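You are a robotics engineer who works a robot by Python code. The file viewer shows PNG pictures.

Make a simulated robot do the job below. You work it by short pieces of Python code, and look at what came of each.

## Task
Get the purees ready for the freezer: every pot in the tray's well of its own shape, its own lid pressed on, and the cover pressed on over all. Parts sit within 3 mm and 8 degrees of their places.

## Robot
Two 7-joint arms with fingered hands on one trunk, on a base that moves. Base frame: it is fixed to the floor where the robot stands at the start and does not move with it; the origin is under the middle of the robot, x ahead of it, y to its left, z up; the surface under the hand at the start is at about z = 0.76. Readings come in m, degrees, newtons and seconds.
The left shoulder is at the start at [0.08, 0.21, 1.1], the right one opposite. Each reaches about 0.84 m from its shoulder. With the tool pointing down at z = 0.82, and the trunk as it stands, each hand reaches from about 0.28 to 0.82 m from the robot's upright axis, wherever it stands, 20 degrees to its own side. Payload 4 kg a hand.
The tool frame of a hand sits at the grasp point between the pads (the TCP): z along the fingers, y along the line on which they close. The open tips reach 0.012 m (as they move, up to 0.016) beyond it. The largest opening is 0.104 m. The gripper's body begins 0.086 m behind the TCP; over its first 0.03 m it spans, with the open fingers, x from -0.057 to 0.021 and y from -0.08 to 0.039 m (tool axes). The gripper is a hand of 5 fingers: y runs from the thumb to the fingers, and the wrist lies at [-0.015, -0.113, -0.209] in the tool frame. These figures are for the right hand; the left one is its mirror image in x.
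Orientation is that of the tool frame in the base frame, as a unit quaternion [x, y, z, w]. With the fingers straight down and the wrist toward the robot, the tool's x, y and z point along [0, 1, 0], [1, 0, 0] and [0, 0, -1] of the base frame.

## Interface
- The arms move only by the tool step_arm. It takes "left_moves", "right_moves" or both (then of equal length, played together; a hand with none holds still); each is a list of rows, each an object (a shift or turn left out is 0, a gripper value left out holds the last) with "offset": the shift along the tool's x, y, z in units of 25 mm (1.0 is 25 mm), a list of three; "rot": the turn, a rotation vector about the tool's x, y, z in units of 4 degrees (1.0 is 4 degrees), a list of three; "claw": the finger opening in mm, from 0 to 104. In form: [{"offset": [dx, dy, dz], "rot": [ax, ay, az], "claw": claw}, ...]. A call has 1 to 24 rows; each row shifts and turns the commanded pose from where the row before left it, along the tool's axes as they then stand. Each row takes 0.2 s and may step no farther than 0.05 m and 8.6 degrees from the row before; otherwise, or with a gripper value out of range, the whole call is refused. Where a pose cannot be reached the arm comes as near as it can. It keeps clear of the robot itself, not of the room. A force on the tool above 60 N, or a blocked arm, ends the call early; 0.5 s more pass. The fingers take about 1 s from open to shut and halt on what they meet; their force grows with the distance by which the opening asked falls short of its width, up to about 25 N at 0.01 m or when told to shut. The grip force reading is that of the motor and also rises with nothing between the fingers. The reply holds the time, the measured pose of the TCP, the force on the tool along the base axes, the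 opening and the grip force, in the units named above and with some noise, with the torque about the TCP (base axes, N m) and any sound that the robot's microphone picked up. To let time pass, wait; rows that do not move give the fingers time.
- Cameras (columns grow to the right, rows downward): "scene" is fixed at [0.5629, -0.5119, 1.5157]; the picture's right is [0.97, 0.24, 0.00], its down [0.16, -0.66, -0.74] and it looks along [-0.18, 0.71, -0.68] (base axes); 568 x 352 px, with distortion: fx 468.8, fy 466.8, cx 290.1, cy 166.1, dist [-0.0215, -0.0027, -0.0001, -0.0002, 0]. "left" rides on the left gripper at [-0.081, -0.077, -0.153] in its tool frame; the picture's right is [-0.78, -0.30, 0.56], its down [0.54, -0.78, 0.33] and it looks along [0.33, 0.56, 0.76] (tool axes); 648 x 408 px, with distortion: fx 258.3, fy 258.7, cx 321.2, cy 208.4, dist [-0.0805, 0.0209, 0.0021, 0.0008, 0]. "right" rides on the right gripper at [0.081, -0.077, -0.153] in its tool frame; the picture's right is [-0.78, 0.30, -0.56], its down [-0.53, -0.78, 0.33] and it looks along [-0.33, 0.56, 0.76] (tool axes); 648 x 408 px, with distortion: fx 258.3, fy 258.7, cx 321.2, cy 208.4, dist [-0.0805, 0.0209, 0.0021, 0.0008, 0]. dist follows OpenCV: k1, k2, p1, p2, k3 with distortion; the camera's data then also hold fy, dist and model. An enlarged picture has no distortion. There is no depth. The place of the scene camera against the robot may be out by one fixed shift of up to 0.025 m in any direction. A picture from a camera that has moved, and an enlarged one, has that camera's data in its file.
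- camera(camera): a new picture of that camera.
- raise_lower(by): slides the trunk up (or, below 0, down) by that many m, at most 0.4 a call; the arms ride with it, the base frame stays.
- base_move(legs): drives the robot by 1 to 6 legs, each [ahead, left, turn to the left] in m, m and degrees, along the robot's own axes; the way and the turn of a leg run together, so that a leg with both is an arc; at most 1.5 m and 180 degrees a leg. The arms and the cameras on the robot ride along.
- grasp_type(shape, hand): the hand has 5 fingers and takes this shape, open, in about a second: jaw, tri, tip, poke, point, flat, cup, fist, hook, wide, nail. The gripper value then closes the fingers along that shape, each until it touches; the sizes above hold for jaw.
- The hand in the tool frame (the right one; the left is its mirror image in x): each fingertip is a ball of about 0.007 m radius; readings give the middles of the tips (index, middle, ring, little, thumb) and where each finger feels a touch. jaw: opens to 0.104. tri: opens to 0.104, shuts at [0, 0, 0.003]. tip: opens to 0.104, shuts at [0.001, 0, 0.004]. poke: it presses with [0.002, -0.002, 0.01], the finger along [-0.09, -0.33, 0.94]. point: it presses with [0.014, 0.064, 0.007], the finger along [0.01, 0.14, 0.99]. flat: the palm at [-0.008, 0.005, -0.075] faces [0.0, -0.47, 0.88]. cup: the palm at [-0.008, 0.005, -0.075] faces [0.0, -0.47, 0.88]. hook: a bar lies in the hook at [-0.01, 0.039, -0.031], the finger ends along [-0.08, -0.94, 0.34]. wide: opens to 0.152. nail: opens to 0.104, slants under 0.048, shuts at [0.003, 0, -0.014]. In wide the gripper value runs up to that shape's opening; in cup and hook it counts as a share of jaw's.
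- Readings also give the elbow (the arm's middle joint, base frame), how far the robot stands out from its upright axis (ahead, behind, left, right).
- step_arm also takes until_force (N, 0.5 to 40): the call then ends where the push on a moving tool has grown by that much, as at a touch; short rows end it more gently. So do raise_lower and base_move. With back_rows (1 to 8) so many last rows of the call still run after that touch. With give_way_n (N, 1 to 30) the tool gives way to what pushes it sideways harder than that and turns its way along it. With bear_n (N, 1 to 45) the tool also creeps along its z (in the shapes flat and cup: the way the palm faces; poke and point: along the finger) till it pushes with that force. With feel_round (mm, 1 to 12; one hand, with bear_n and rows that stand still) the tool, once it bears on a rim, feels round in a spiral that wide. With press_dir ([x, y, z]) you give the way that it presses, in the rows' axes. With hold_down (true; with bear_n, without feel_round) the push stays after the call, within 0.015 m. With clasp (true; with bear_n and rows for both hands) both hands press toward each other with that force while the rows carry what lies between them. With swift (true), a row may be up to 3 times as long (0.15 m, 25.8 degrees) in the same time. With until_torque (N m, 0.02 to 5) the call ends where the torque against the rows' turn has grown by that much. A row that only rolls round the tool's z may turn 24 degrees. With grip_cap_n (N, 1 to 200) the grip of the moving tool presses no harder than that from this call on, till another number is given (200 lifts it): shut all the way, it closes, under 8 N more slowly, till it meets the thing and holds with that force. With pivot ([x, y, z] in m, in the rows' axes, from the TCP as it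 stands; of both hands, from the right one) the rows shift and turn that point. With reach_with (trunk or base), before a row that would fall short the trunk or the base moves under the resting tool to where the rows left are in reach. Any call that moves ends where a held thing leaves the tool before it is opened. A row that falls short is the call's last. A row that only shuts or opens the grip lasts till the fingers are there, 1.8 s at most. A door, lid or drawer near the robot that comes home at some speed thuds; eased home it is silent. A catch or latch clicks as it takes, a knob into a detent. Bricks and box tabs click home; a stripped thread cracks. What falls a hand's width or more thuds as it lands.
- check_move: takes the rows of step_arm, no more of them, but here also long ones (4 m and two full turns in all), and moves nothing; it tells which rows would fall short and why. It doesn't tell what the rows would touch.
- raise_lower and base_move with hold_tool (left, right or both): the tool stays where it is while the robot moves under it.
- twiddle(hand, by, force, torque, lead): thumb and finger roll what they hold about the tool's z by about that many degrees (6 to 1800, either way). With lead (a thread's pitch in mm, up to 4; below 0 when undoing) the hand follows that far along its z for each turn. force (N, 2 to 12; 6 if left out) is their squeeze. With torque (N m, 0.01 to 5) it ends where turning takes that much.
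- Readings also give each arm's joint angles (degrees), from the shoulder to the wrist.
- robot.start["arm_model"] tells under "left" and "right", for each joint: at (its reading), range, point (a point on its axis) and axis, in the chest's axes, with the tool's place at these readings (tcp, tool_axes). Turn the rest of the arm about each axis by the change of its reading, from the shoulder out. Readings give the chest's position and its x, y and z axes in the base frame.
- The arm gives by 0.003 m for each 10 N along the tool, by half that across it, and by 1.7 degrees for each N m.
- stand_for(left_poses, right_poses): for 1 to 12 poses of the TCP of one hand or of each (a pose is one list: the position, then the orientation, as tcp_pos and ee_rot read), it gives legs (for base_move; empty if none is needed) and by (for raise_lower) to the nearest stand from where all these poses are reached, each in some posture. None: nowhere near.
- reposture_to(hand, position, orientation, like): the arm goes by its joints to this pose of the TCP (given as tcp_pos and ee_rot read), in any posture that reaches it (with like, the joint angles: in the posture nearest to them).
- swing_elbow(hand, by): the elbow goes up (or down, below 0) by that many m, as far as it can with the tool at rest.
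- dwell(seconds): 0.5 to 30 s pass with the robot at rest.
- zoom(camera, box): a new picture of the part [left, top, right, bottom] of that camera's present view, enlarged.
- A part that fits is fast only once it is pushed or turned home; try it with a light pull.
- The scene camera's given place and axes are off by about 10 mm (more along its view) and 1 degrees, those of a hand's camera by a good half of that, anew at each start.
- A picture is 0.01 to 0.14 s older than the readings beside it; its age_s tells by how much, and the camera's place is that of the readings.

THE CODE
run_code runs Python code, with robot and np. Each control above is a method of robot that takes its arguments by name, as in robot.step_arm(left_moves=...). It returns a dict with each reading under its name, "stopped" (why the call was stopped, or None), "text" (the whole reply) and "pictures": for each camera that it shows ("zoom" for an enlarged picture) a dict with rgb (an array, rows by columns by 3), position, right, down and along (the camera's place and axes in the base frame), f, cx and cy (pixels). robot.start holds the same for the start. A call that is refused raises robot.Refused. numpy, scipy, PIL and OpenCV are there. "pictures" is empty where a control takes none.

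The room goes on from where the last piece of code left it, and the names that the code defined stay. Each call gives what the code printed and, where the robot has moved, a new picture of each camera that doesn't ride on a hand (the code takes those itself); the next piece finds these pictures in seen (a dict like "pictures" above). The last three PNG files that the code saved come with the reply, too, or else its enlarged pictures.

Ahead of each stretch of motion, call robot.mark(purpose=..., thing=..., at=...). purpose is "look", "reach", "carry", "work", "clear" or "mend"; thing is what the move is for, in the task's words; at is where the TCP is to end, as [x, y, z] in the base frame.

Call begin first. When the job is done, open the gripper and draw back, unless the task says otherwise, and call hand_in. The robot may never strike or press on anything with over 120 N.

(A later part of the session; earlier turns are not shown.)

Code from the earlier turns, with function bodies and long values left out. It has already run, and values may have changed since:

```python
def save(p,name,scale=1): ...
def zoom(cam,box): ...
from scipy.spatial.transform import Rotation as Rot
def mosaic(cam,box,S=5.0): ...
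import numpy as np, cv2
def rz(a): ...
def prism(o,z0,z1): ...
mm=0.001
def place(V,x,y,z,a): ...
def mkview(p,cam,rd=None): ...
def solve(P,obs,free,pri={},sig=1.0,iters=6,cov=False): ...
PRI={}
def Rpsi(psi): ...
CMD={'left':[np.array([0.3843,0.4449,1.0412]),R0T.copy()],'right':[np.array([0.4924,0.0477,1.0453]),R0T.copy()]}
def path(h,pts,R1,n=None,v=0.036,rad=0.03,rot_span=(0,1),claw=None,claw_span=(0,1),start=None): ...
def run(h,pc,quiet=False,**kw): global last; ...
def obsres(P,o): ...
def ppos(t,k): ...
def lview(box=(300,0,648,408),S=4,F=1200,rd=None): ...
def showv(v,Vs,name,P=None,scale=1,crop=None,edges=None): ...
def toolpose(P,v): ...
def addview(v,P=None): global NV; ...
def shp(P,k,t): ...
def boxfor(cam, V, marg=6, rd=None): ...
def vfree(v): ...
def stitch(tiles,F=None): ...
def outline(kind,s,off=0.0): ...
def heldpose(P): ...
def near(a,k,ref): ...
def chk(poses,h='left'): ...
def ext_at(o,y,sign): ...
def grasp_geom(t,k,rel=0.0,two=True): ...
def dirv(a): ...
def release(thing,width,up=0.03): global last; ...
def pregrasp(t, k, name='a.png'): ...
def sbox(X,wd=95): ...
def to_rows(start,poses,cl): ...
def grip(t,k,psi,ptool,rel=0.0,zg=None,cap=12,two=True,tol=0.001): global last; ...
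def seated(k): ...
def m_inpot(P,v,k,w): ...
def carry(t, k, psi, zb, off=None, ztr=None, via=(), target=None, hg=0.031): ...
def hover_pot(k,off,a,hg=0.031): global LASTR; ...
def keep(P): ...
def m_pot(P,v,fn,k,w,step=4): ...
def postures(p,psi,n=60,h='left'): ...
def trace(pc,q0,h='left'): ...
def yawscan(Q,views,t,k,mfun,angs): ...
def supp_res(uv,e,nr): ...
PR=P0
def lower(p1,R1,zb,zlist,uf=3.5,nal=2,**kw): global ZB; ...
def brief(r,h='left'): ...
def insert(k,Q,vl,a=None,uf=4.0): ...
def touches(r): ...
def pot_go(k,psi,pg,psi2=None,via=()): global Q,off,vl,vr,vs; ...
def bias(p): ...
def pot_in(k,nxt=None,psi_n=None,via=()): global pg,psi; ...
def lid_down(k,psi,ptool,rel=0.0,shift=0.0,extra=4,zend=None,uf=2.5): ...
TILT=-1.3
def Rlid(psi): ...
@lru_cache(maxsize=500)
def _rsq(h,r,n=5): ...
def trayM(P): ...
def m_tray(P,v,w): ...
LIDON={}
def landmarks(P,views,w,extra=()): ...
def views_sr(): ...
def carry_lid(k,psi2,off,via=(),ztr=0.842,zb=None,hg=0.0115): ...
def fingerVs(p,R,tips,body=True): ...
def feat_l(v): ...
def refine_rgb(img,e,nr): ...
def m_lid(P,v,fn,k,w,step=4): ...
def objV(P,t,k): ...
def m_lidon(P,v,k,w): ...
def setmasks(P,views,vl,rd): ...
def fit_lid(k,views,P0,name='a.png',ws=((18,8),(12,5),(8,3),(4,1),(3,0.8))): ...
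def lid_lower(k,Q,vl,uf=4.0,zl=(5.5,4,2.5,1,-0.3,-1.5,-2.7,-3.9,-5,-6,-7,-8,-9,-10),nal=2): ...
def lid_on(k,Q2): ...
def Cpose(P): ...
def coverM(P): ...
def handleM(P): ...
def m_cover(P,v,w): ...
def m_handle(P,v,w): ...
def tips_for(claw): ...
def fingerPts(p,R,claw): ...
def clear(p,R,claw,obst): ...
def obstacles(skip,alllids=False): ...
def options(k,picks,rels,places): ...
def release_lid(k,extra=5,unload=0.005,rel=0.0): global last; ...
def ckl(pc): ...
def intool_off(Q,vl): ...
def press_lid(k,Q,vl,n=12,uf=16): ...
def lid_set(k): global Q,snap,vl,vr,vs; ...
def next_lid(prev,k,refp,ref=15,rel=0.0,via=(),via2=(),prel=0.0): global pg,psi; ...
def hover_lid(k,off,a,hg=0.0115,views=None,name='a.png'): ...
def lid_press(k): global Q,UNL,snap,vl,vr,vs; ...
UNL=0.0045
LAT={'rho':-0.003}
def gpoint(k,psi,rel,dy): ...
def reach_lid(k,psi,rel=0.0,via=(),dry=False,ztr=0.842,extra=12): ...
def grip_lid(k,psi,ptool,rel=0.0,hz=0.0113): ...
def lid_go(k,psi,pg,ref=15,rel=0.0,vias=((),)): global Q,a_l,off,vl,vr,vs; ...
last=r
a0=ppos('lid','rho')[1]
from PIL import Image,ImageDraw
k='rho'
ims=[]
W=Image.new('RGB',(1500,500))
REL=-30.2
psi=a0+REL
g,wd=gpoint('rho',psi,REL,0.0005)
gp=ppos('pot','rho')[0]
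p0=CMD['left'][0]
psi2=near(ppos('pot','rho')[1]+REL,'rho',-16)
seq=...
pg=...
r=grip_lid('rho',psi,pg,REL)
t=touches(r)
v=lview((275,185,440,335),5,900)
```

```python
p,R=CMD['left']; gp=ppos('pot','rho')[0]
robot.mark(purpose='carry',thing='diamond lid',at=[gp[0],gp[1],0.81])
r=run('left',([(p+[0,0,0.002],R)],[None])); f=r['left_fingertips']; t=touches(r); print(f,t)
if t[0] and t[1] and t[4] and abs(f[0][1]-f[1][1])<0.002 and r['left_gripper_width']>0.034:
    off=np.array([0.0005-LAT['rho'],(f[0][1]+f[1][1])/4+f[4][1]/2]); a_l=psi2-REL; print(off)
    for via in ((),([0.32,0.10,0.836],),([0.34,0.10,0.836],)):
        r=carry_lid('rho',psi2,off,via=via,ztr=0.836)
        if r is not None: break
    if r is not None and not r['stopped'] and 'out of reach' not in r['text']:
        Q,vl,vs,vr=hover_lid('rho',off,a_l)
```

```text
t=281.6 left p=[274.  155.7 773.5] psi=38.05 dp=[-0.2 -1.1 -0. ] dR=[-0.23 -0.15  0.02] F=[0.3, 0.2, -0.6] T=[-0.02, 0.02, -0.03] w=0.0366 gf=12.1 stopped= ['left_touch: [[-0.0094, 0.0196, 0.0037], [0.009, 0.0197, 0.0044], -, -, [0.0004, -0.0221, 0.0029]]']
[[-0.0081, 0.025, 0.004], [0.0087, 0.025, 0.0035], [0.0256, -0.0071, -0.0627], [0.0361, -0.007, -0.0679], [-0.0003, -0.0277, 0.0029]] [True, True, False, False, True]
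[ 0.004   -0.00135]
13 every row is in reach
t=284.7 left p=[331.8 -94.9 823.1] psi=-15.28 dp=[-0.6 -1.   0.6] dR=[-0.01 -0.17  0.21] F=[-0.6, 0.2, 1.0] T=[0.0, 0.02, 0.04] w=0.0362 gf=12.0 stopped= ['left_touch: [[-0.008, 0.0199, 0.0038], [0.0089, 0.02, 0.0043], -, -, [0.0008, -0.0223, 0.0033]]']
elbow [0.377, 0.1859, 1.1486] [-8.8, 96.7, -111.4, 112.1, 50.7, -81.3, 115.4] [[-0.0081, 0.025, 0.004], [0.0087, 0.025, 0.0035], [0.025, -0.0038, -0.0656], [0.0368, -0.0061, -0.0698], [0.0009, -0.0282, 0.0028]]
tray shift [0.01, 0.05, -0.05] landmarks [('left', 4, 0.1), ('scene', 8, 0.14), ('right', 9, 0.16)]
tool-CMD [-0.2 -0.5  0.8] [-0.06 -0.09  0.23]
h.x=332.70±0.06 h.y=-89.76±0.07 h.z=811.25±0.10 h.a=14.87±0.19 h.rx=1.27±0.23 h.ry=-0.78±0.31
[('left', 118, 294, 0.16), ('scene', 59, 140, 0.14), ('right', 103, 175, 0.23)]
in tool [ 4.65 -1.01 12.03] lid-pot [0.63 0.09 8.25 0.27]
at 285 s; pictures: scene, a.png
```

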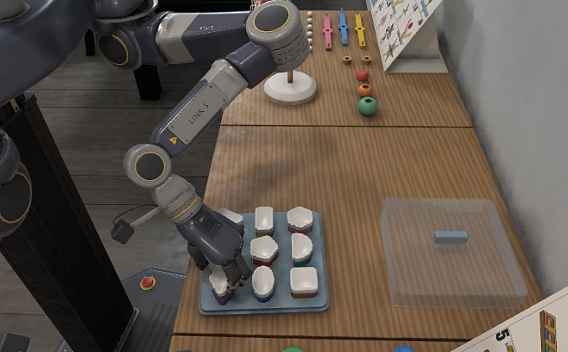

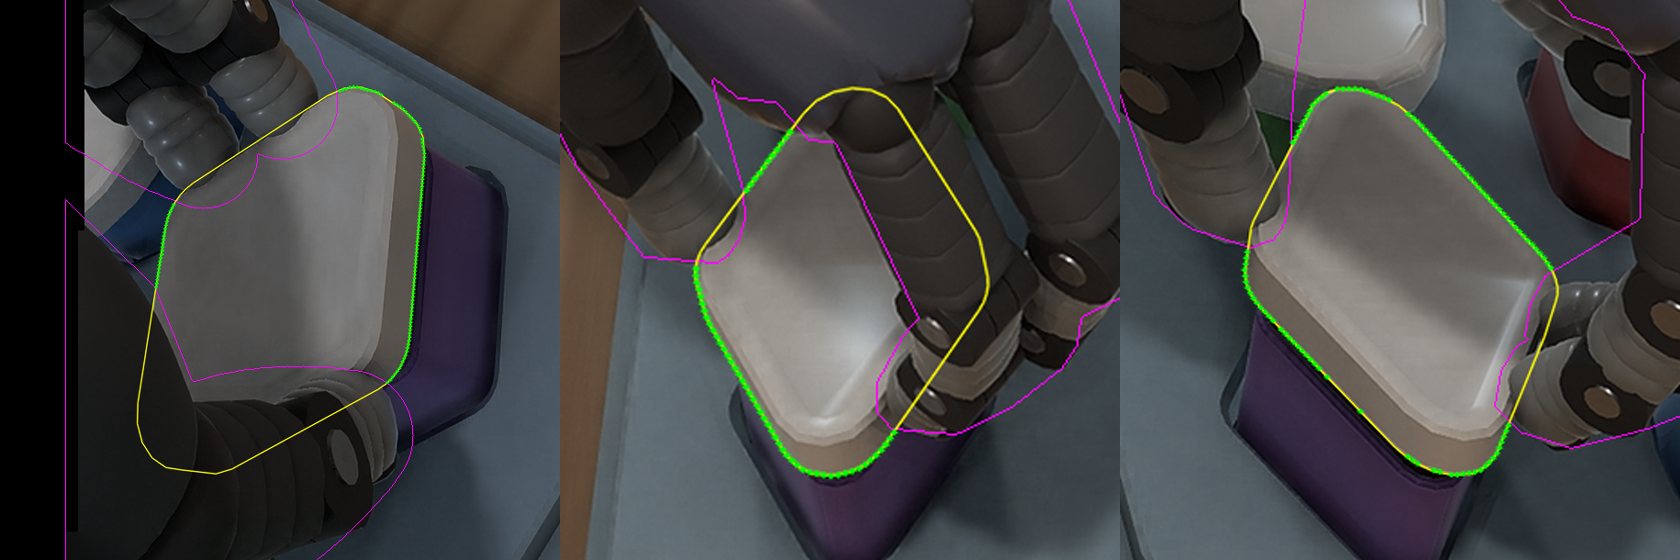

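```python
ok=lid_set('rho'); print(ok)
```

```text
t=288.0 left p=[332.6 -95.4 809. ] psi=-15.52 dp=[0. 0. 0.] dR=[ 0.39 -0.08  0.22] F=[-0.2, 0.0, 0.8] T=[0.0, 0.0, 0.0] w=0.0362 gf=12.1 stopped=stopped in row 14 (left hand): the force on the tool changed by as much as was asked; the  ['left_touch: [[-0.0076, 0.0202, 0.0041], [0.009, 0.0195, 0.0039], -, -, [0.0008, -0.0232, 0.0032]]']
base of held thing at z = 797.0
lid base - rim -6.0
tray shift [-0.0, -0.04, 0.03] landmarks [('left', 2, 0.12), ('scene', 8, 0.14), ('right', 7, 0.15)]
tool-CMD [ 0.4 -0.4 -0.1] [ 0.31 -0.15  0.13]
h.x=332.25±0.07 h.y=-90.16±0.07 h.z=797.10±0.11 h.a=14.50±0.20 h.rx=0.33±0.23 h.ry=-0.19±0.30
[('left', 120, 295, 0.12), ('scene', 57, 139, 0.27), ('right', 121, 169, 0.16)]
in tool [ 4.64 -1.21 11.79] lid-pot [ 0.12 -0.42 -5.91 -0.14]
t=290.7 left p=[333.7 -93.8 806. ] psi=-15.84 dp=[1.7 1.  6.6] dR=[-0.06 -0.43 -0.1 ] F=[-0.4, 1.4, 15.5] T=[-0.02, -0.01, -0.01] w=0.0368 gf=12.2 stopped= ['left_touch: [[-0.0079, 0.0195, 0.0033], [0.0089, 0.02, 0.0036], -, -, [0.0013, -0.023, 0.0023]]', 'heard: snap']
tray shift [0.01, 0.0, -0.02] landmarks [('left', 2, 0.06), ('scene', 8, 0.14), ('right', 7, 0.15)]
tool-CMD [ 0.3 -0.1 -0.3] [-0.08 -0.48  0.02]
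h.x=332.47±0.07 h.y=-90.09±0.07 h.z=796.92±0.11 h.a=14.45±0.20 h.rx=0.28±0.23 h.ry=0.07±0.30
[('left', 119, 299, 0.13), ('scene', 53, 139, 0.12), ('right', 121, 169, 0.25)]
in tool [ 4.75 -1.37  7.98] lid-pot [ 0.33 -0.35 -6.09 -0.19]
SNAP
True
at 291 s; pictures: scene, a.png, b.png
```

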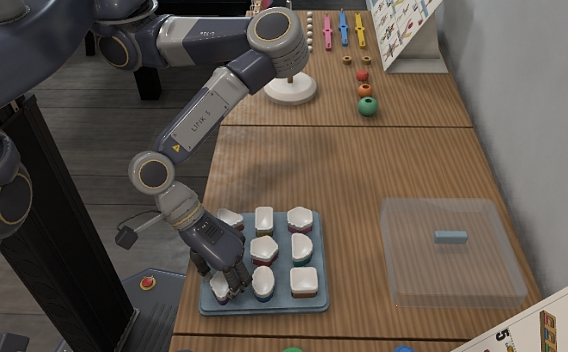

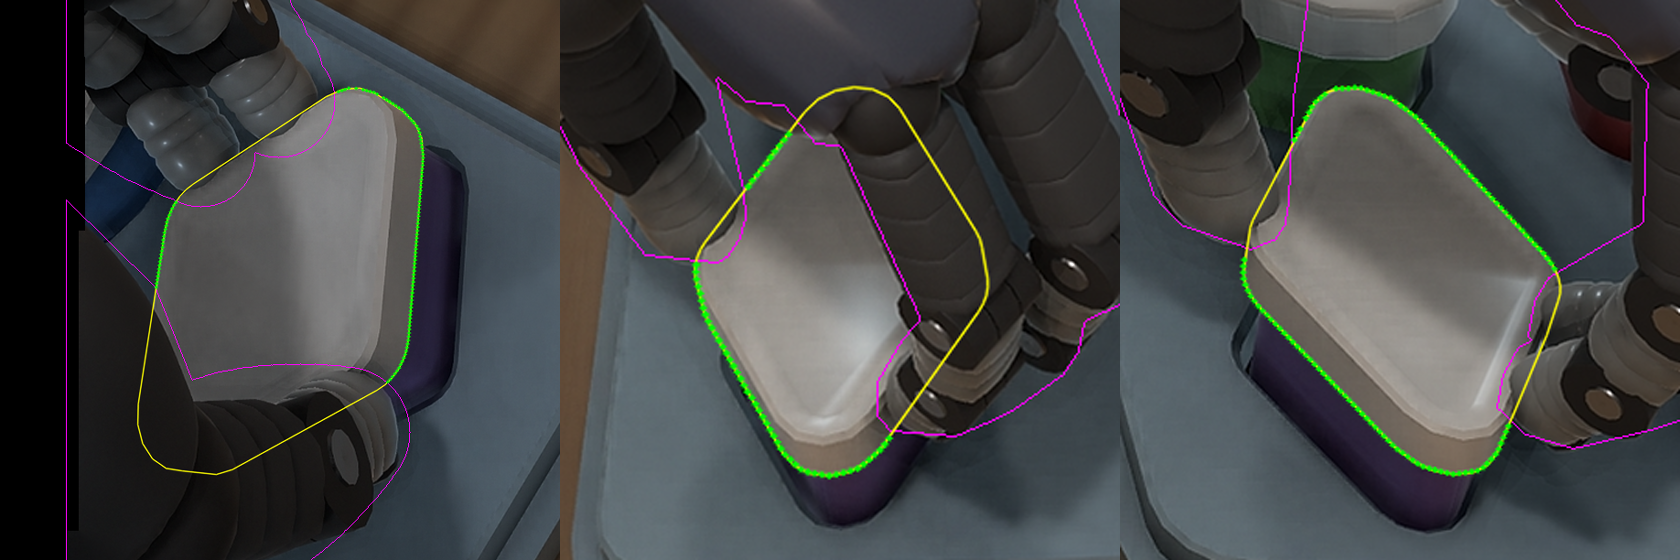

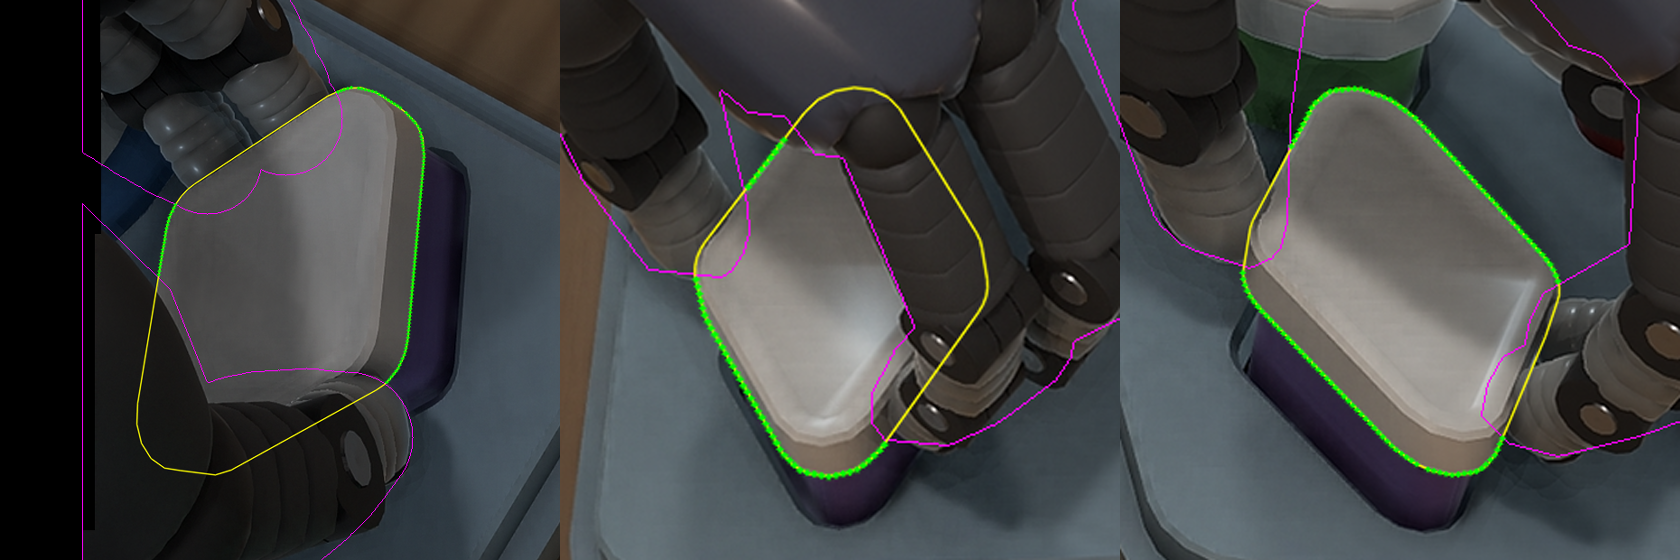

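```python
r=release_lid('rho',unload=UNL,rel=REL)
print({k:round(float(v),2) for k,v in PR.items() if k.startswith(('C.','tray','H.','zt'))})
```

```text
t=291.5 left p=[331.5 -94.5 804.9] psi=-15.68 dp=[-0.5  0.3  0. ] dR=[ 0.4  -0.08  0.06] F=[-1.0, -0.1, -0.1] T=[-0.01, 0.02, 0.02] w=0.0441 gf=0.1 stopped= []
{'zt': 760.22, 'tray.x': 383.09, 'tray.y': -1.73, 'tray.a': 14.6, 'C.x': 723.55, 'C.y': 85.27, 'C.a': 11.07, 'C.z': 760.22, 'C.rx': 0.0, 'C.ry': 0.0, 'C.B': 115.9, 'C.r': 15.86, 'C.h': 45.52, 'C.c': 1.0, 'H.l': 29.69, 'H.w': 7.64, 'H.h': 23.71, 'H.r': 3.48}
at 291 s; pictures: scene
```

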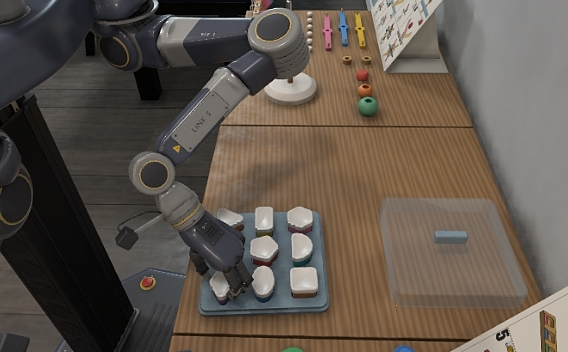

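```python
def Rlean(psi,lean,pitch=0.0):
    # tool down at psi, rolled about the closing line so that the wrist comes toward the robot
    return Rot.from_rotvec(np.r_[dirv(psi),0]*np.radians(lean)).as_matrix()@Rpsi(psi)@Rot.from_rotvec([np.radians(pitch),0,0]).as_matrix()
C0=np.array([PR['C.x'],PR['C.y']])*mm; T0=np.array([PR['tray.x'],PR['tray.y']])*mm
def cover_seq(psi1,psi2,lean):
    p0,R0=CMD['left']; R1=Rlean(psi1,lean); R2=Rlean(psi2,lean)
    return [(p0+[0,0,0.045],R0),(np.r_[(p0[:2]+C0)/2,0.86],Rlean((psi1-15)/2,lean/2)),(np.r_[C0,0.86],R1),(np.r_[C0,0.82],R1),(np.r_[C0,0.885],R1),(np.r_[(C0+T0)/2,0.885],R2),(np.r_[T0,0.885],R2),(np.r_[T0,0.822],R2)]
for lean in (0,4,8,12,16,20):
    sq=cover_seq(PR['C.a']-90,PR['tray.a']-90,lean)
    w=sq[3][0]+sq[3][1]@np.array([0.015,-0.113,-0.209])
    print(lean,w.round(3),round(float(np.linalg.norm(w-[0.08,0.21,1.1])),3),robot.check_move(left_moves=to_rows(CMD['left'],sq,[None]*len(sq)))['text'].split('\n')[0][:330])
```

```text
0 [0.717 0.199 1.029] 0.641 left hand would fall short: row 3, 4, 5 (row 3: joint 4 at its end (1 is at the shoulder); short by 0.027 m and 4.0 degrees; another posture of the arm reaches the last pose; with reach_with the robot looks for a place from which the rows are in reach)
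4 [0.702 0.196 1.03 ] 0.626 left hand would fall short: row 3, 4, 5 (row 3: joint 4 at its end (1 is at the shoulder); short by 0.016 m and 2.0 degrees; another posture of the arm reaches the last pose; with reach_with the robot looks for a place from which the rows are in reach)
8 [0.688 0.193 1.029] 0.612 left hand would fall short: row 3, 4, 5 (row 3: joint 4 at its end (1 is at the shoulder); short by 0.004 m and 0.0 degrees; another posture of the arm reaches the last pose; with reach_with the robot looks for a place from which the rows are in reach)
12 [0.674 0.191 1.028] 0.598 every row is in reach
16 [0.659 0.188 1.025] 0.585 every row is in reach
20 [0.646 0.185 1.022] 0.571 every row is in reach
at 291 s; pictures: scene
```

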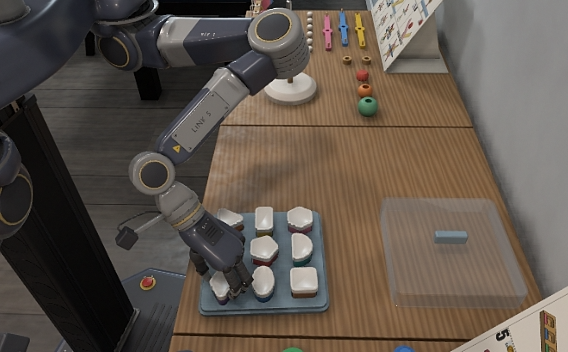

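```python
LEAN=16; PITCH=-2.0
print(TILT)
R1=Rlean(PR['C.a']-90,LEAN,PITCH)
p0=CMD['left'][0]
# middle between thumb and fingers (tool z=+0.003) is to lie on the handle's middle
hc=np.r_[C0,0.8175]; gC=hc-R1@np.array([0,-0.0005,0.003]); print(gC)
pts=[[p0[0],p0[1],0.845],[gC[0],gC[1],0.862],[gC[0],gC[1],0.833]]
L=np.linalg.norm(np.diff(np.array([p0]+pts),axis=0),axis=1).sum()
pc=path('left',pts,R1,v=0.036,rad=0.025,rot_span=(0.04/L,1-0.06/L),claw=38,claw_span=(0.08/L,1))
ob=obstacles(None); ob['handle']=handleM(PR)
print([clear(p,R,c or 44,ob)[0] for (p,R),c in zip(*pc)])
t_=ckl(pc); print(len(pc[0]),t_)
if t_.startswith('every'):
    robot.mark(purpose='reach',thing='cover',at=list(gC))
    r=run('left',pc); print(r['left_elbow'],r['left_joint angles'],r['left_fingertips'],'out of reach' in r['text'])
    Image.fromarray(robot.camera(camera='left')['pictures']['left']['rgb']).resize((1296,816)).save('a.png')
    Image.fromarray(robot.camera(camera='right')['pictures']['right']['rgb']).resize((1296,816)).save('b.png')
```

```text
-1.3
[0.72280744 0.08472084 0.8203988 ]
[(0.2, 'lid.rho'), (17.2, 'lid.rho'), (26.7, 'lid.rho'), (27.8, 'lid.ov'), (28.7, 'lid.pent'), (30.0, 'lid.D'), (31.2, 'lid.D'), (45.7, 'lid.D'), (57.4, 'cover'), (42.5, 'cover'), (38.6, 'cover'), (40.3, 'cover'), (22.4, 'handle'), (22.2, 'handle'), (12.2, 'handle'), (10.4, 'handle')]
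16 every row is in reach
t=295.1 left p=[721.7  85.4 834. ] psi=-79.29 dp=[-1.1  0.7  1. ] dR=[-0.28 -0.02  0.19] F=[-0.2, -0.2, 0.3] T=[-0.01, -0.01, 0.0] w=0.0363 gf=0.1 stopped= []
[0.3661, 0.2835, 1.065] [10.8, 82.0, -86.3, 24.2, 118.4, -57.8, -83.1] [[-0.0086, 0.026, 0.0044], [0.0083, 0.0263, 0.0045], [0.0253, -0.0068, -0.0562], [0.036, -0.0077, -0.0623], [-0.0003, -0.0279, 0.0031]] False
at 295 s; pictures: scene, a.png, b.png
```

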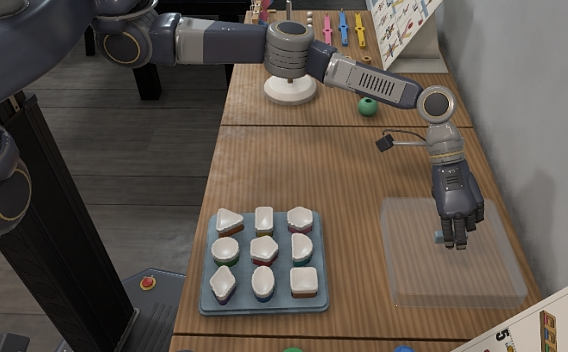

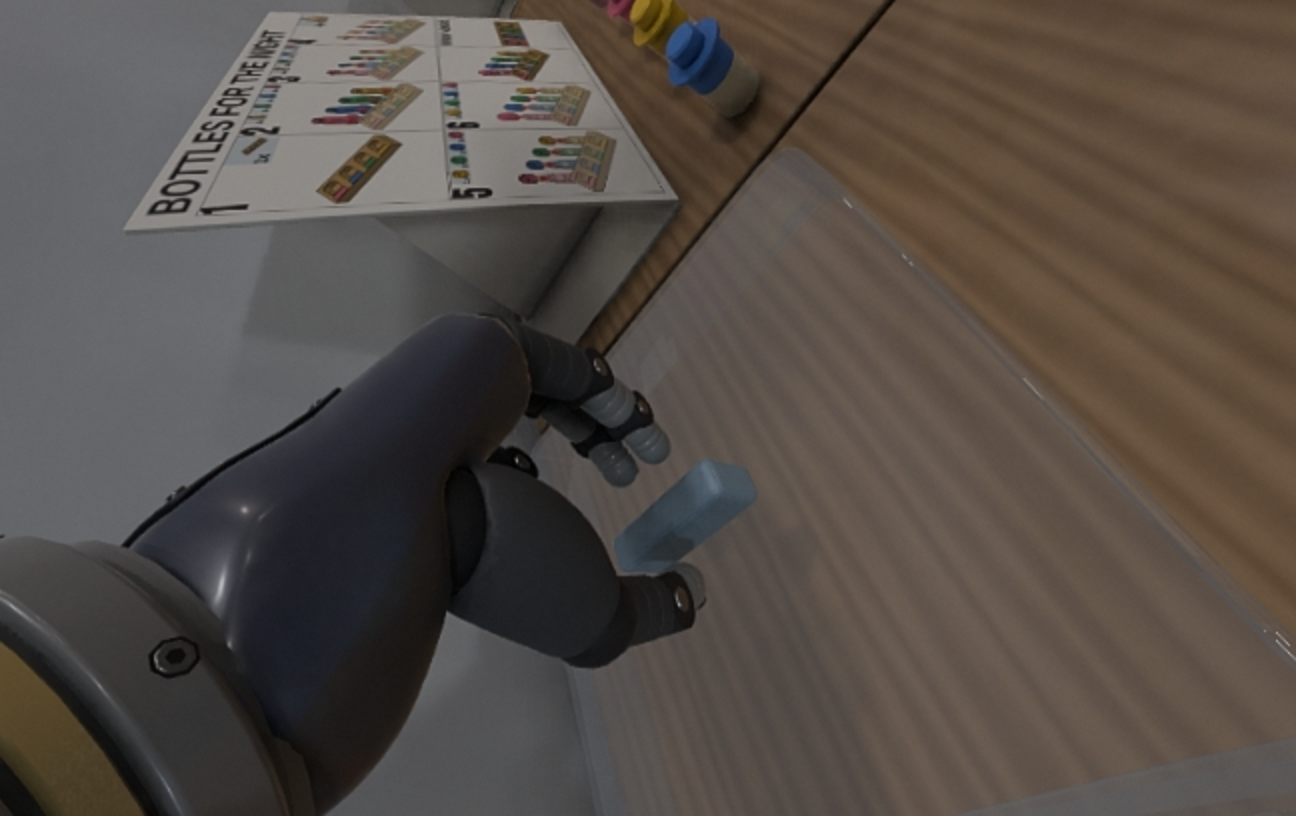

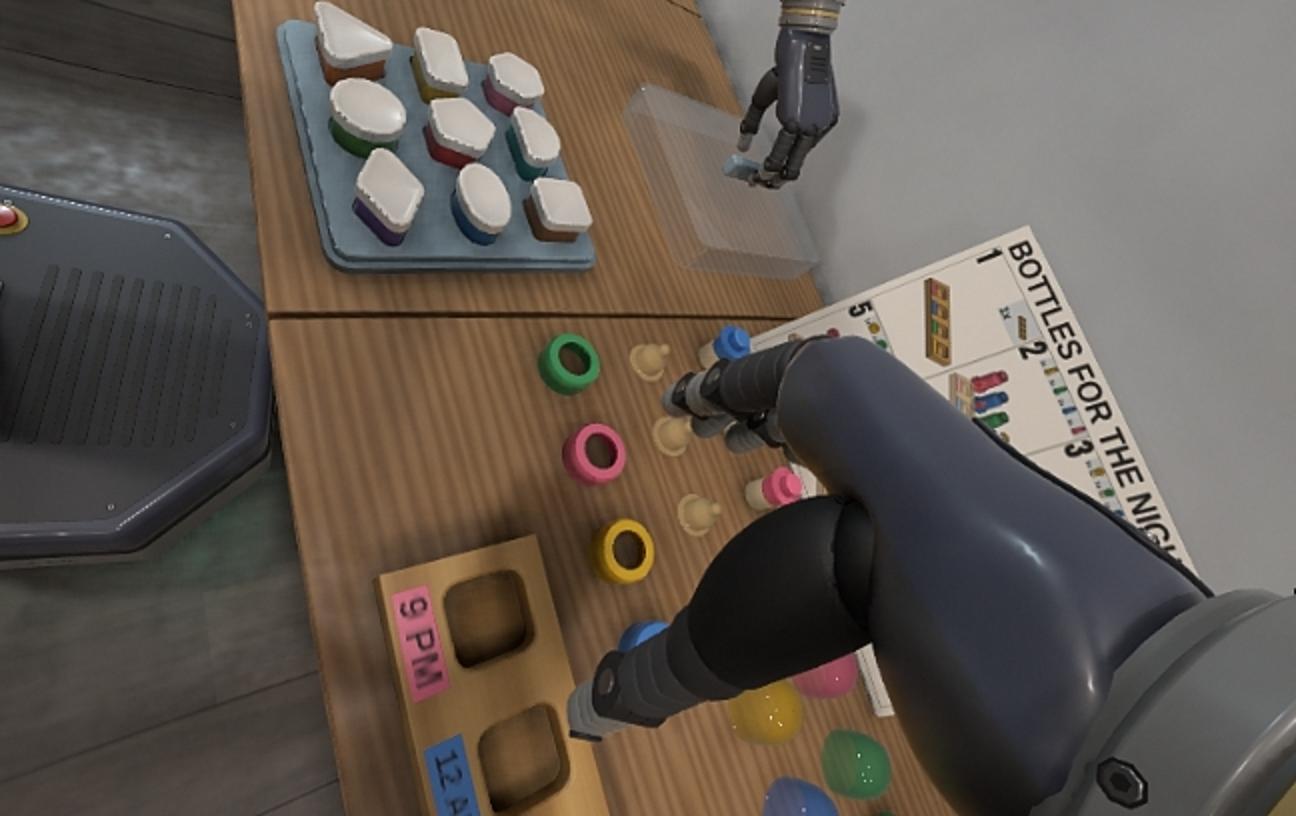

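```python
def bigV(z1=0.865,h=0.124): return place(prism(np.array([[1,1],[-1,1],[-1,-1],[1,-1]])*h,0.758,z1),PR['tray.x']*mm,PR['tray.y']*mm,0,PR['tray.a'])
SB=boxfor('scene',bigV()); RB=boxfor('right',bigV()); print(SB,RB)
def views_big():
    vs=mkview(stitch(mosaic('scene',SB,6),2800),'scene')
    vr=mkview(stitch(mosaic('right',RB,5),1400),'right',last)
    return vs,vr
vs0,vr0=views_big(); print(vs0['rgb'].shape,vr0['rgb'].shape)
P=dict(PR); addview(vr0,P); pri=dict(PRI)
fr=['tray.x','tray.y','tray.a']+vfree(vr0)
for n in('tray.x','tray.y','tray.a'): pri[n]=(PR[n],1.0)
for j in LIDON:
    for c,s_ in zip('xyza',(1,1,1,2)): fr.append(f'lid.{j}.{c}'); pri[f'lid.{j}.{c}']=(PR[f'lid.{j}.{c}'],s_)
for v in (vs0,vr0): v['mask']=v['fmask']=np.zeros(v['lum'].shape,bool)
for ww,sg in((10,4),(5,1.5),(4,0.8)):
    ob=landmarks(P,(vs0,vr0),ww); P=solve(P,ob,fr,pri,sg,4)
print('tray',[round(float(P[n]),2) for n in('tray.x','tray.y','tray.a')])
for j in LIDON: print(j,[round(float(P[f'lid.{j}.{c}']-PR[f'pot.{j}.{c}']),2) for c in 'xy'],round(float(P[f'lid.{j}.z']),2),round(float(P[f'lid.{j}.a']-near(PR[f'pot.{j}.a'],j,P[f'lid.{j}.a'])),1))
P0ref=P
showv(vs0,[trayM(P)],'a.png',P,edges=ob); showv(vr0,[trayM(P)],'b.png',P,edges=ob)
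print({k:round(float(v),2) for k,v in PR.items() if k.startswith(('T.','zw','chh'))})
```

```text
[np.float64(176.97016025273143), np.float64(170.68973684869206), np.float64(343.46304368558174), np.float64(328.52130583048927)] [np.float64(122.04750476201363), 0, np.float64(338.6407564497888), np.float64(150.55723928182084)]
(953, 1005, 3) (915, 1317, 3)
tray [383.08, -1.71, 14.59]
sq [0.55, 0.1] 797.26 -0.2
pent [-0.13, -0.52] 797.34 -0.1
D [-0.31, -0.33] 797.2 -1.2
rnd [0.0, -0.3] 797.44 -1.1
rect [0.52, -0.37] 797.35 -0.1
hex [0.28, -0.47] 797.16 -0.6
tri [-0.46, 0.18] 797.35 -0.5
ov [0.26, -0.51] 797.33 0.4
rho [0.06, 0.1] 797.44 -0.4
{'zw': 776.81, 'chh': 1.63, 'T.B': 117.0, 'T.rB': 17.07, 'T.hB': 10.23, 'T.T': 111.95, 'T.rT': 12.04, 'T.c': 0.98}
at 295 s; pictures: a.png, b.png
```

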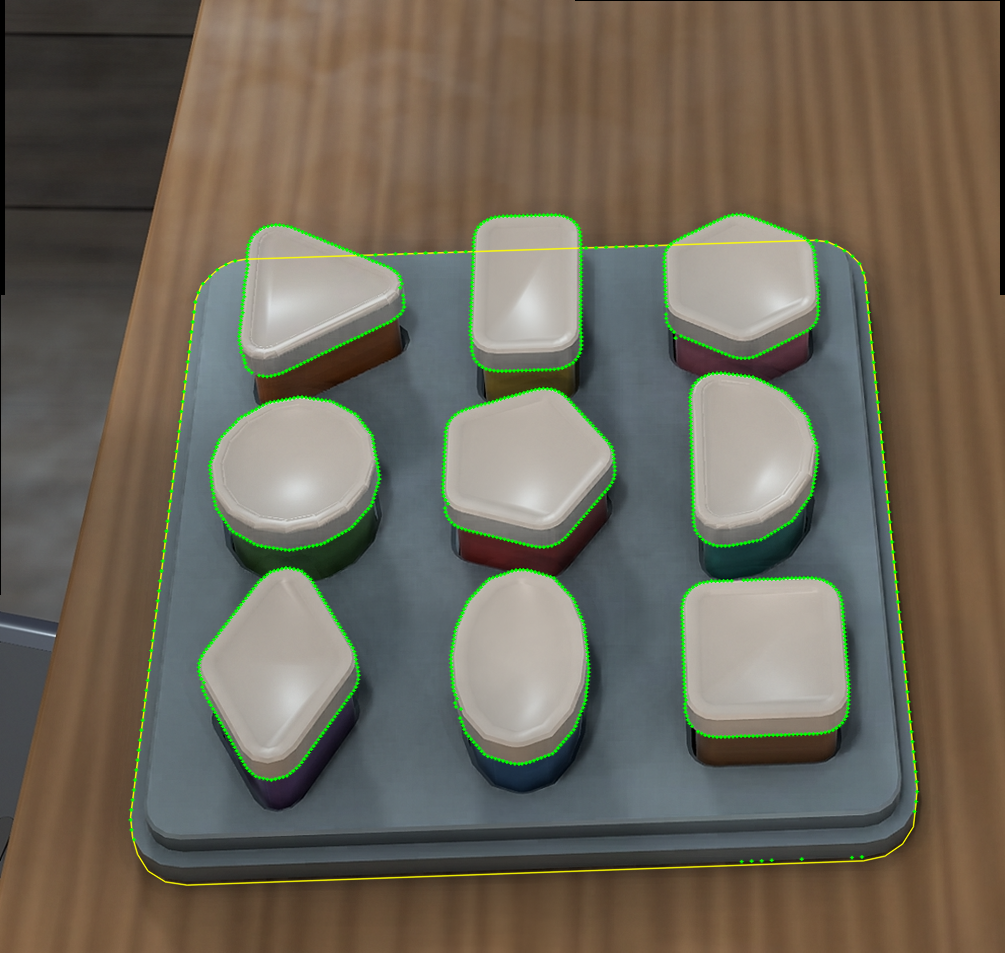

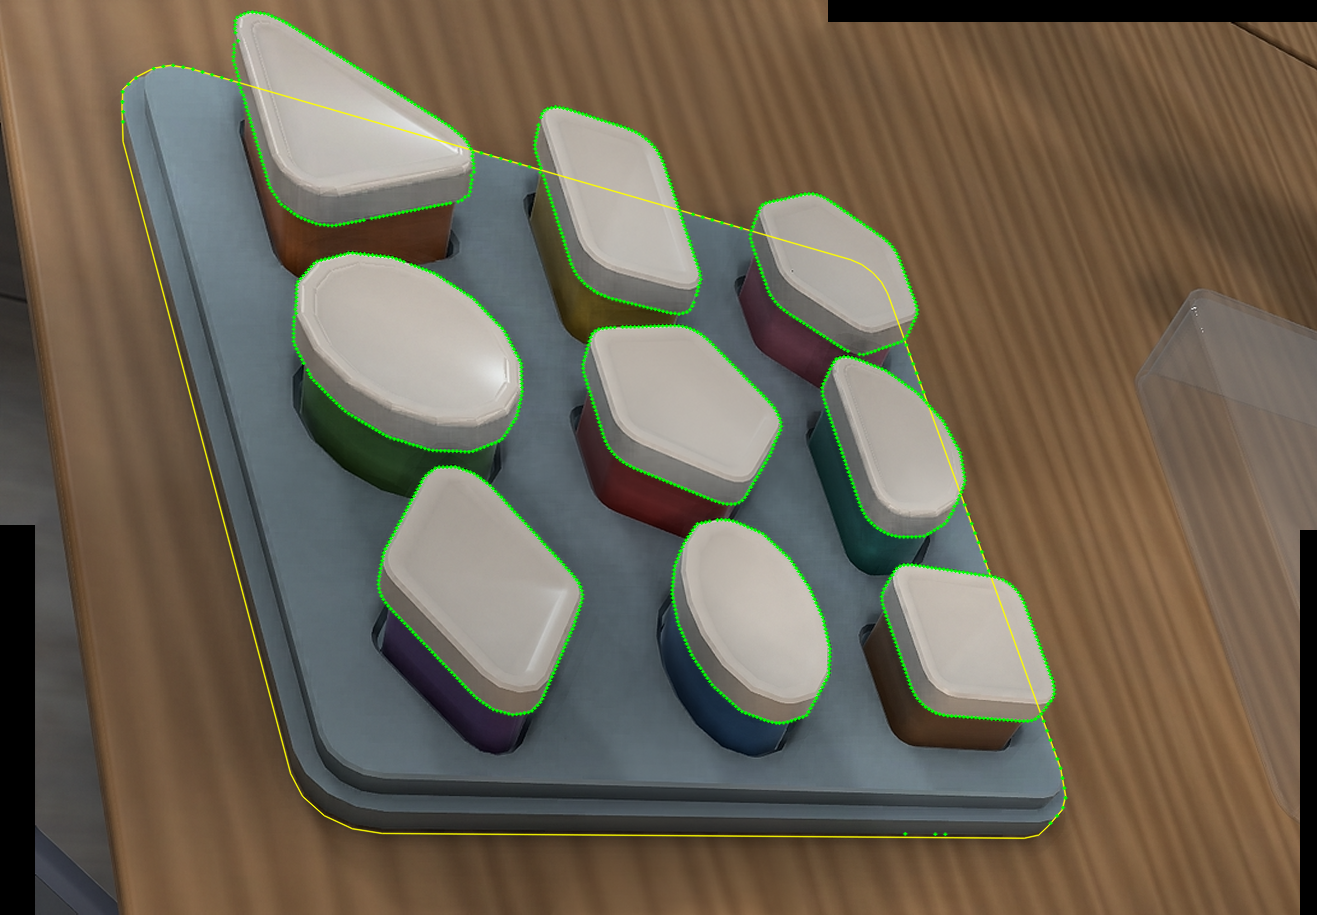

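```python
vl=lview((275,165,440,335),5,1400)
vlw=lview((255,60,648,408),3,900)
P=dict(PR); addview(vl,P); vlw['id']=vl['id']; vl['fmask']=vl['mask']; vlw['fmask']=vlw['mask']
vsC=mkview(stitch(mosaic('scene',boxfor('scene',coverM(PR)),6),2800),'scene')
vrC=mkview(stitch(mosaic('right',boxfor('right',coverM(PR)),5),1400),'right',last); addview(vrC,P)
for c in 'rt':
    for j in range(3): P[f"v{vrC['id']}.{c}{j}"]=P0ref[f"v{vr0['id']}.{c}{j}"]
pri=dict(PRI); i=vl['id']; pri.update({f'v{i}.t0':(0,3),f'v{i}.t1':(0,3),f'v{i}.t2':(0,1.5),f'v{i}.r0':(0,.3),f'v{i}.r1':(0,.3),f'v{i}.r2':(0,.3)})
for n,s in(('C.x',1),('C.y',1),('C.a',0.5)): pri[n]=(PR[n],s)
for ww,sg in((20,8),(10,4),(5,1.5),(4,1)):
    setmasks(P,(vl,vsC,vrC),vl,last)
    ob=[o for o in (m_handle(P,vl,ww),m_cover(P,vlw,ww),m_cover(P,vsC,min(ww,8)),m_cover(P,vrC,min(ww,8))) if o and len(o['e'])>5]
    P=solve(P,ob,vfree(vl)+['C.x','C.y','C.a'],pri,sg,4)
print([(o['v']['cam'],len(o['e']),np.median(np.abs(obsres(P,o))).round(2)) for o in ob])
pt,Rt_=toolpose(P,vl); print('C',[round(float(P[n]),2) for n in('C.x','C.y','C.a')],'tool-CMD',((pt-CMD['left'][0])*1000).round(1),np.degrees(Rot.from_matrix(Rt_@CMD['left'][1].T).as_rotvec()).round(2))
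showv(vl,[handleM(P)],'a.png',P,edges=ob); showv(vlw,[coverM(P),handleM(P)],'b.png',P,edges=ob,scale=0.6); showv(vsC,[coverM(P),handleM(P)],'c.png',P,edges=ob)
```

```text
[('left', 161, np.float64(0.16)), ('left', 180, np.float64(0.11)), ('scene', 236, np.float64(0.84)), ('right', 111, np.float64(0.52))]
C [723.56, 85.16, 11.05] tool-CMD [-1.3  0.5  0.6] [-0.64 -0.14  0.19]
at 295 s; pictures: a.png, b.png, c.png
```

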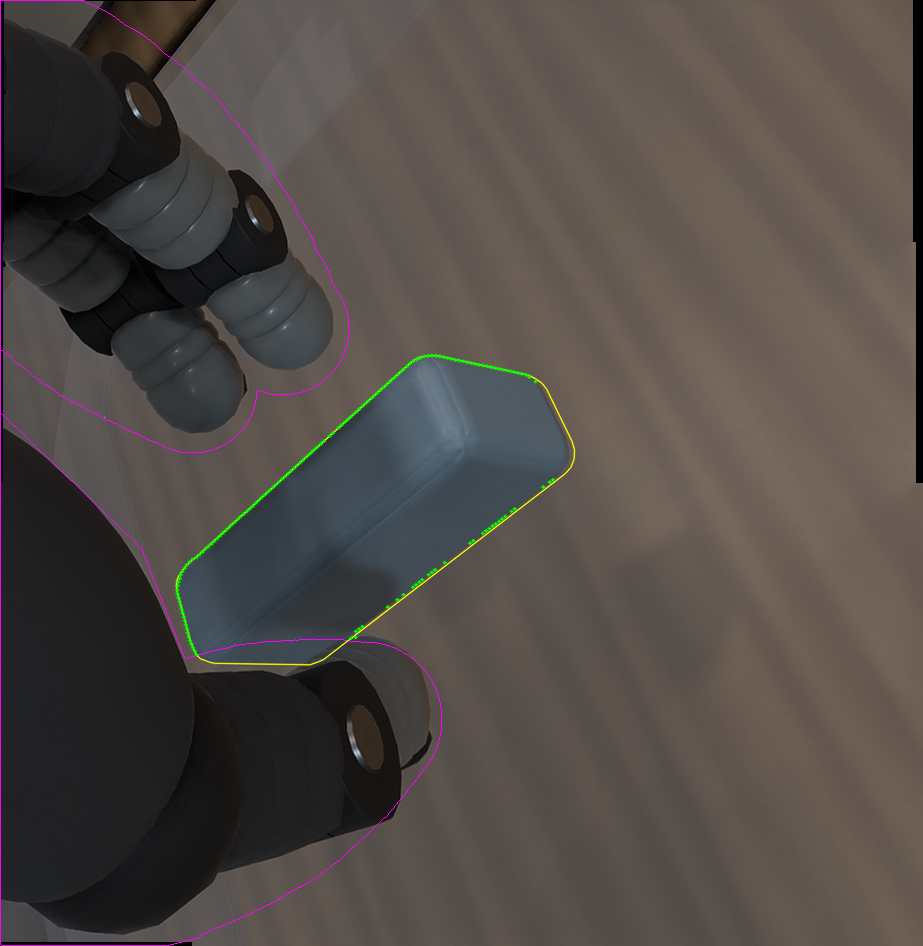

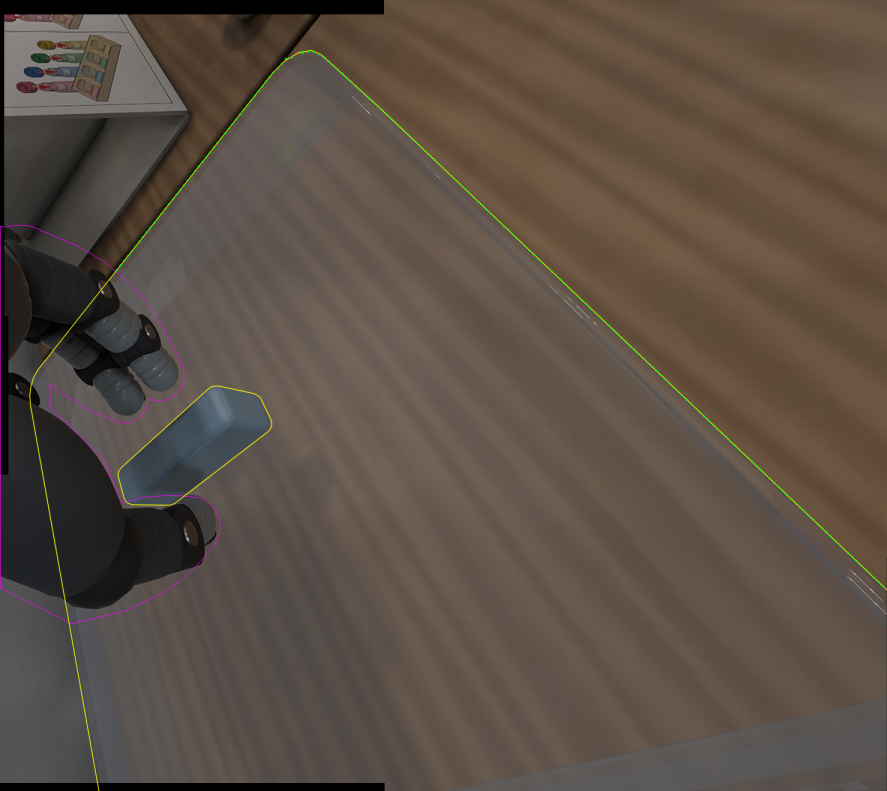

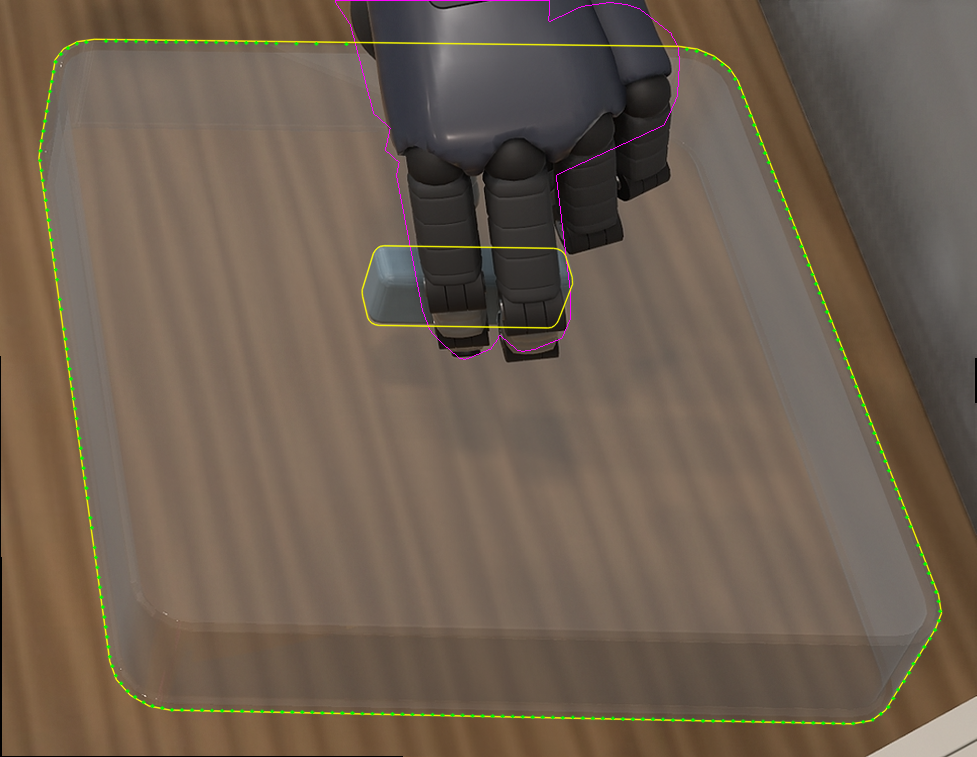

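```python
for n in('C.x','C.y','C.a'): PR[n]=P[n]
C0=np.array([PR['C.x'],PR['C.y']])*mm
CMD['left'][0]=pt.copy(); R1=CMD['left'][1]
gC=np.r_[C0,0.8178]-R1@np.array([-0.0002,-0.0008,0.0038]); print(gC,pt)
m=gC+[0,0,0.35*(pt[2]-gC[2])]
r=run('left',([(m,R1),(gC,R1),(gC,R1),(gC,R1)],[24,20,None,0]),grip_cap_n=20); print(r['left_fingertips'],touches(r))
Image.fromarray(zoom('left',(275,175,440,325))['rgb']).save('a.png')
```

```text
[0.72284462 0.08434219 0.82153253] [0.7215212  0.085266   0.83364707]
t=296.8 left p=[722.5  84.7 821.1] psi=-79.05 dp=[-0.3  0.4 -0.4] dR=[-0.19 -0.12  0.44] F=[-0.7, 0.0, 0.4] T=[-0.02, -0.05, -0.02] w=0.0133 gf=19.6 stopped= ['left_mean force: [-0.01, -0.4, -0.1]', 'left_touch: [[-0.0092, 0.0059, 0.0038], [0.0096, 0.0059, 0.0029], -, -, [0.0003, -0.01, 0.003]]']
[[-0.0086, 0.0113, 0.0039], [0.0091, 0.0108, 0.0035], [0.0253, -0.0068, -0.0562], [0.036, -0.0077, -0.0623], [0.0, -0.0163, 0.0033]] [True, True, False, False, True]
at 297 s; pictures: scene, a.png
```

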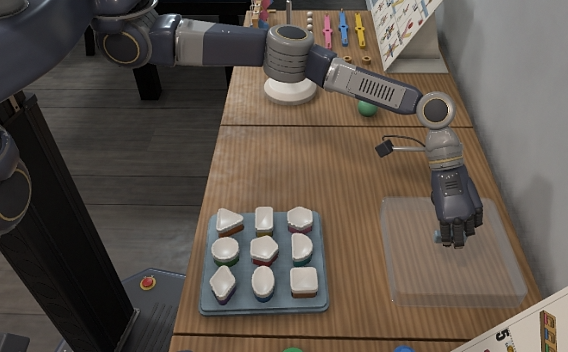

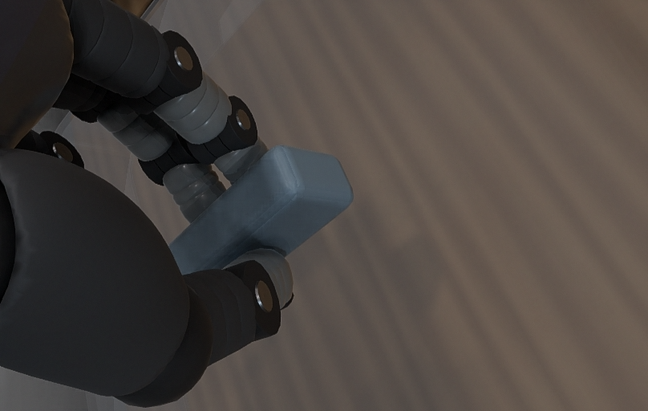

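```python
def cov_in_tool(P,vl):
    pt,Rt=toolpose(P,vl); pc_,Rc=Cpose(P); return Rt.T@(pc_-pt),Rt.T@Rc
vl=lview((275,165,440,335),5,1400); vlw=lview((255,60,648,408),3,900)
P=dict(PR); addview(vl,P); vlw['id']=vl['id']; vl['fmask']=vl['mask']; vlw['fmask']=vlw['mask']
vsC=mkview(stitch(mosaic('scene',boxfor('scene',coverM(PR)),6),2800),'scene')
pri=dict(PRI); i=vl['id']; pri.update({f'v{i}.t0':(0,1.5),f'v{i}.t1':(0,1.5),f'v{i}.t2':(0,1.5),f'v{i}.r0':(0,.3),f'v{i}.r1':(0,.3),f'v{i}.r2':(0,.3)})
for n,s in(('C.x',2),('C.y',2),('C.a',2),('C.rx',0.3),('C.ry',0.3),('C.z',0.3)): pri[n]=(PR[n],s)
for ww,sg in((20,8),(10,4),(5,1.5),(4,1)):
    setmasks(P,(vl,vsC),vl,last)
    ob=[o for o in (m_handle(P,vl,ww),m_cover(P,vlw,ww),m_cover(P,vsC,min(ww,12))) if o and len(o['e'])>5]
    P=solve(P,ob,vfree(vl)+['C.x','C.y','C.a','C.z','C.rx','C.ry'],pri,sg,4)
print([(o['v']['cam'],len(o['e']),np.median(np.abs(obsres(P,o))).round(2)) for o in ob])
pt,Rt_=toolpose(P,vl); print('C',[round(float(P[n]),2) for n in('C.x','C.y','C.z','C.a','C.rx','C.ry')],'tool-CMD',((pt-CMD['left'][0])*1000).round(1),np.degrees(Rot.from_matrix(Rt_@CMD['left'][1].T).as_rotvec()).round(2))
CT=cov_in_tool(P,vl); print(CT[0]*1000)
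# tool pose that puts the cover level over the tray
def tool_for(zb,CT):
    Rg=rz(np.radians(PR['tray.a'])); R=Rg@CT[1].T; return np.array([PR['tray.x']*mm,PR['tray.y']*mm,zb])-R@CT[0],R
gT,R2=tool_for(0.817,CT); R2=R2@Rt_.T@CMD['left'][1]; CMD['left'][0]=pt.copy(); p0=pt
d=(gT-p0)[:2]/np.linalg.norm((gT-p0)[:2])
pts=[[p0[0],p0[1],p0[2]+0.045],[p0[0]+d[0]*0.06,p0[1]+d[1]*0.06,gT[2]+0.014],[gT[0]-d[0]*0.03,gT[1]-d[1]*0.03,gT[2]+0.014],gT]
pc=path('left',pts,R2,v=0.026,rad=0.03,rot_span=(0.12,0.9)); t_=ckl(pc); print(len(pc[0]),t_); print(np.round([q[0] for q in pc[0]],3))
```

```text
[('left', 81, np.float64(0.39)), ('left', 186, np.float64(0.09)), ('scene', 239, np.float64(0.38))]
C [723.24, 86.93, 759.86, 11.11, 0.02, 0.25] tool-CMD [ 0.1  0.8 -1.2] [-0.95 -0.06  0.31]
[-15.87284382  -4.73661114  58.18092594]
18 every row is in reach
[[ 0.723  0.085  0.827]
 [ 0.722  0.085  0.844]
 [ 0.712  0.082  0.866]
 [ 0.691  0.077  0.88 ]
 [ 0.668  0.071  0.888]
 [ 0.644  0.065  0.891]
 [ 0.619  0.058  0.891]
 [ 0.595  0.052  0.891]
 [ 0.57   0.045  0.891]
 [ 0.546  0.039  0.891]
 [ 0.521  0.033  0.891]
 [ 0.497  0.026  0.891]
 [ 0.472  0.02   0.891]
 [ 0.447  0.013  0.891]
 [ 0.423  0.007  0.89 ]
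 [ 0.4    0.001  0.885]
 [ 0.387 -0.002  0.88 ]
 [ 0.383 -0.004  0.877]]
at 297 s; pictures: scene, 1740_zoom.png, 1741_zoom.png, 1742_zoom.png
```

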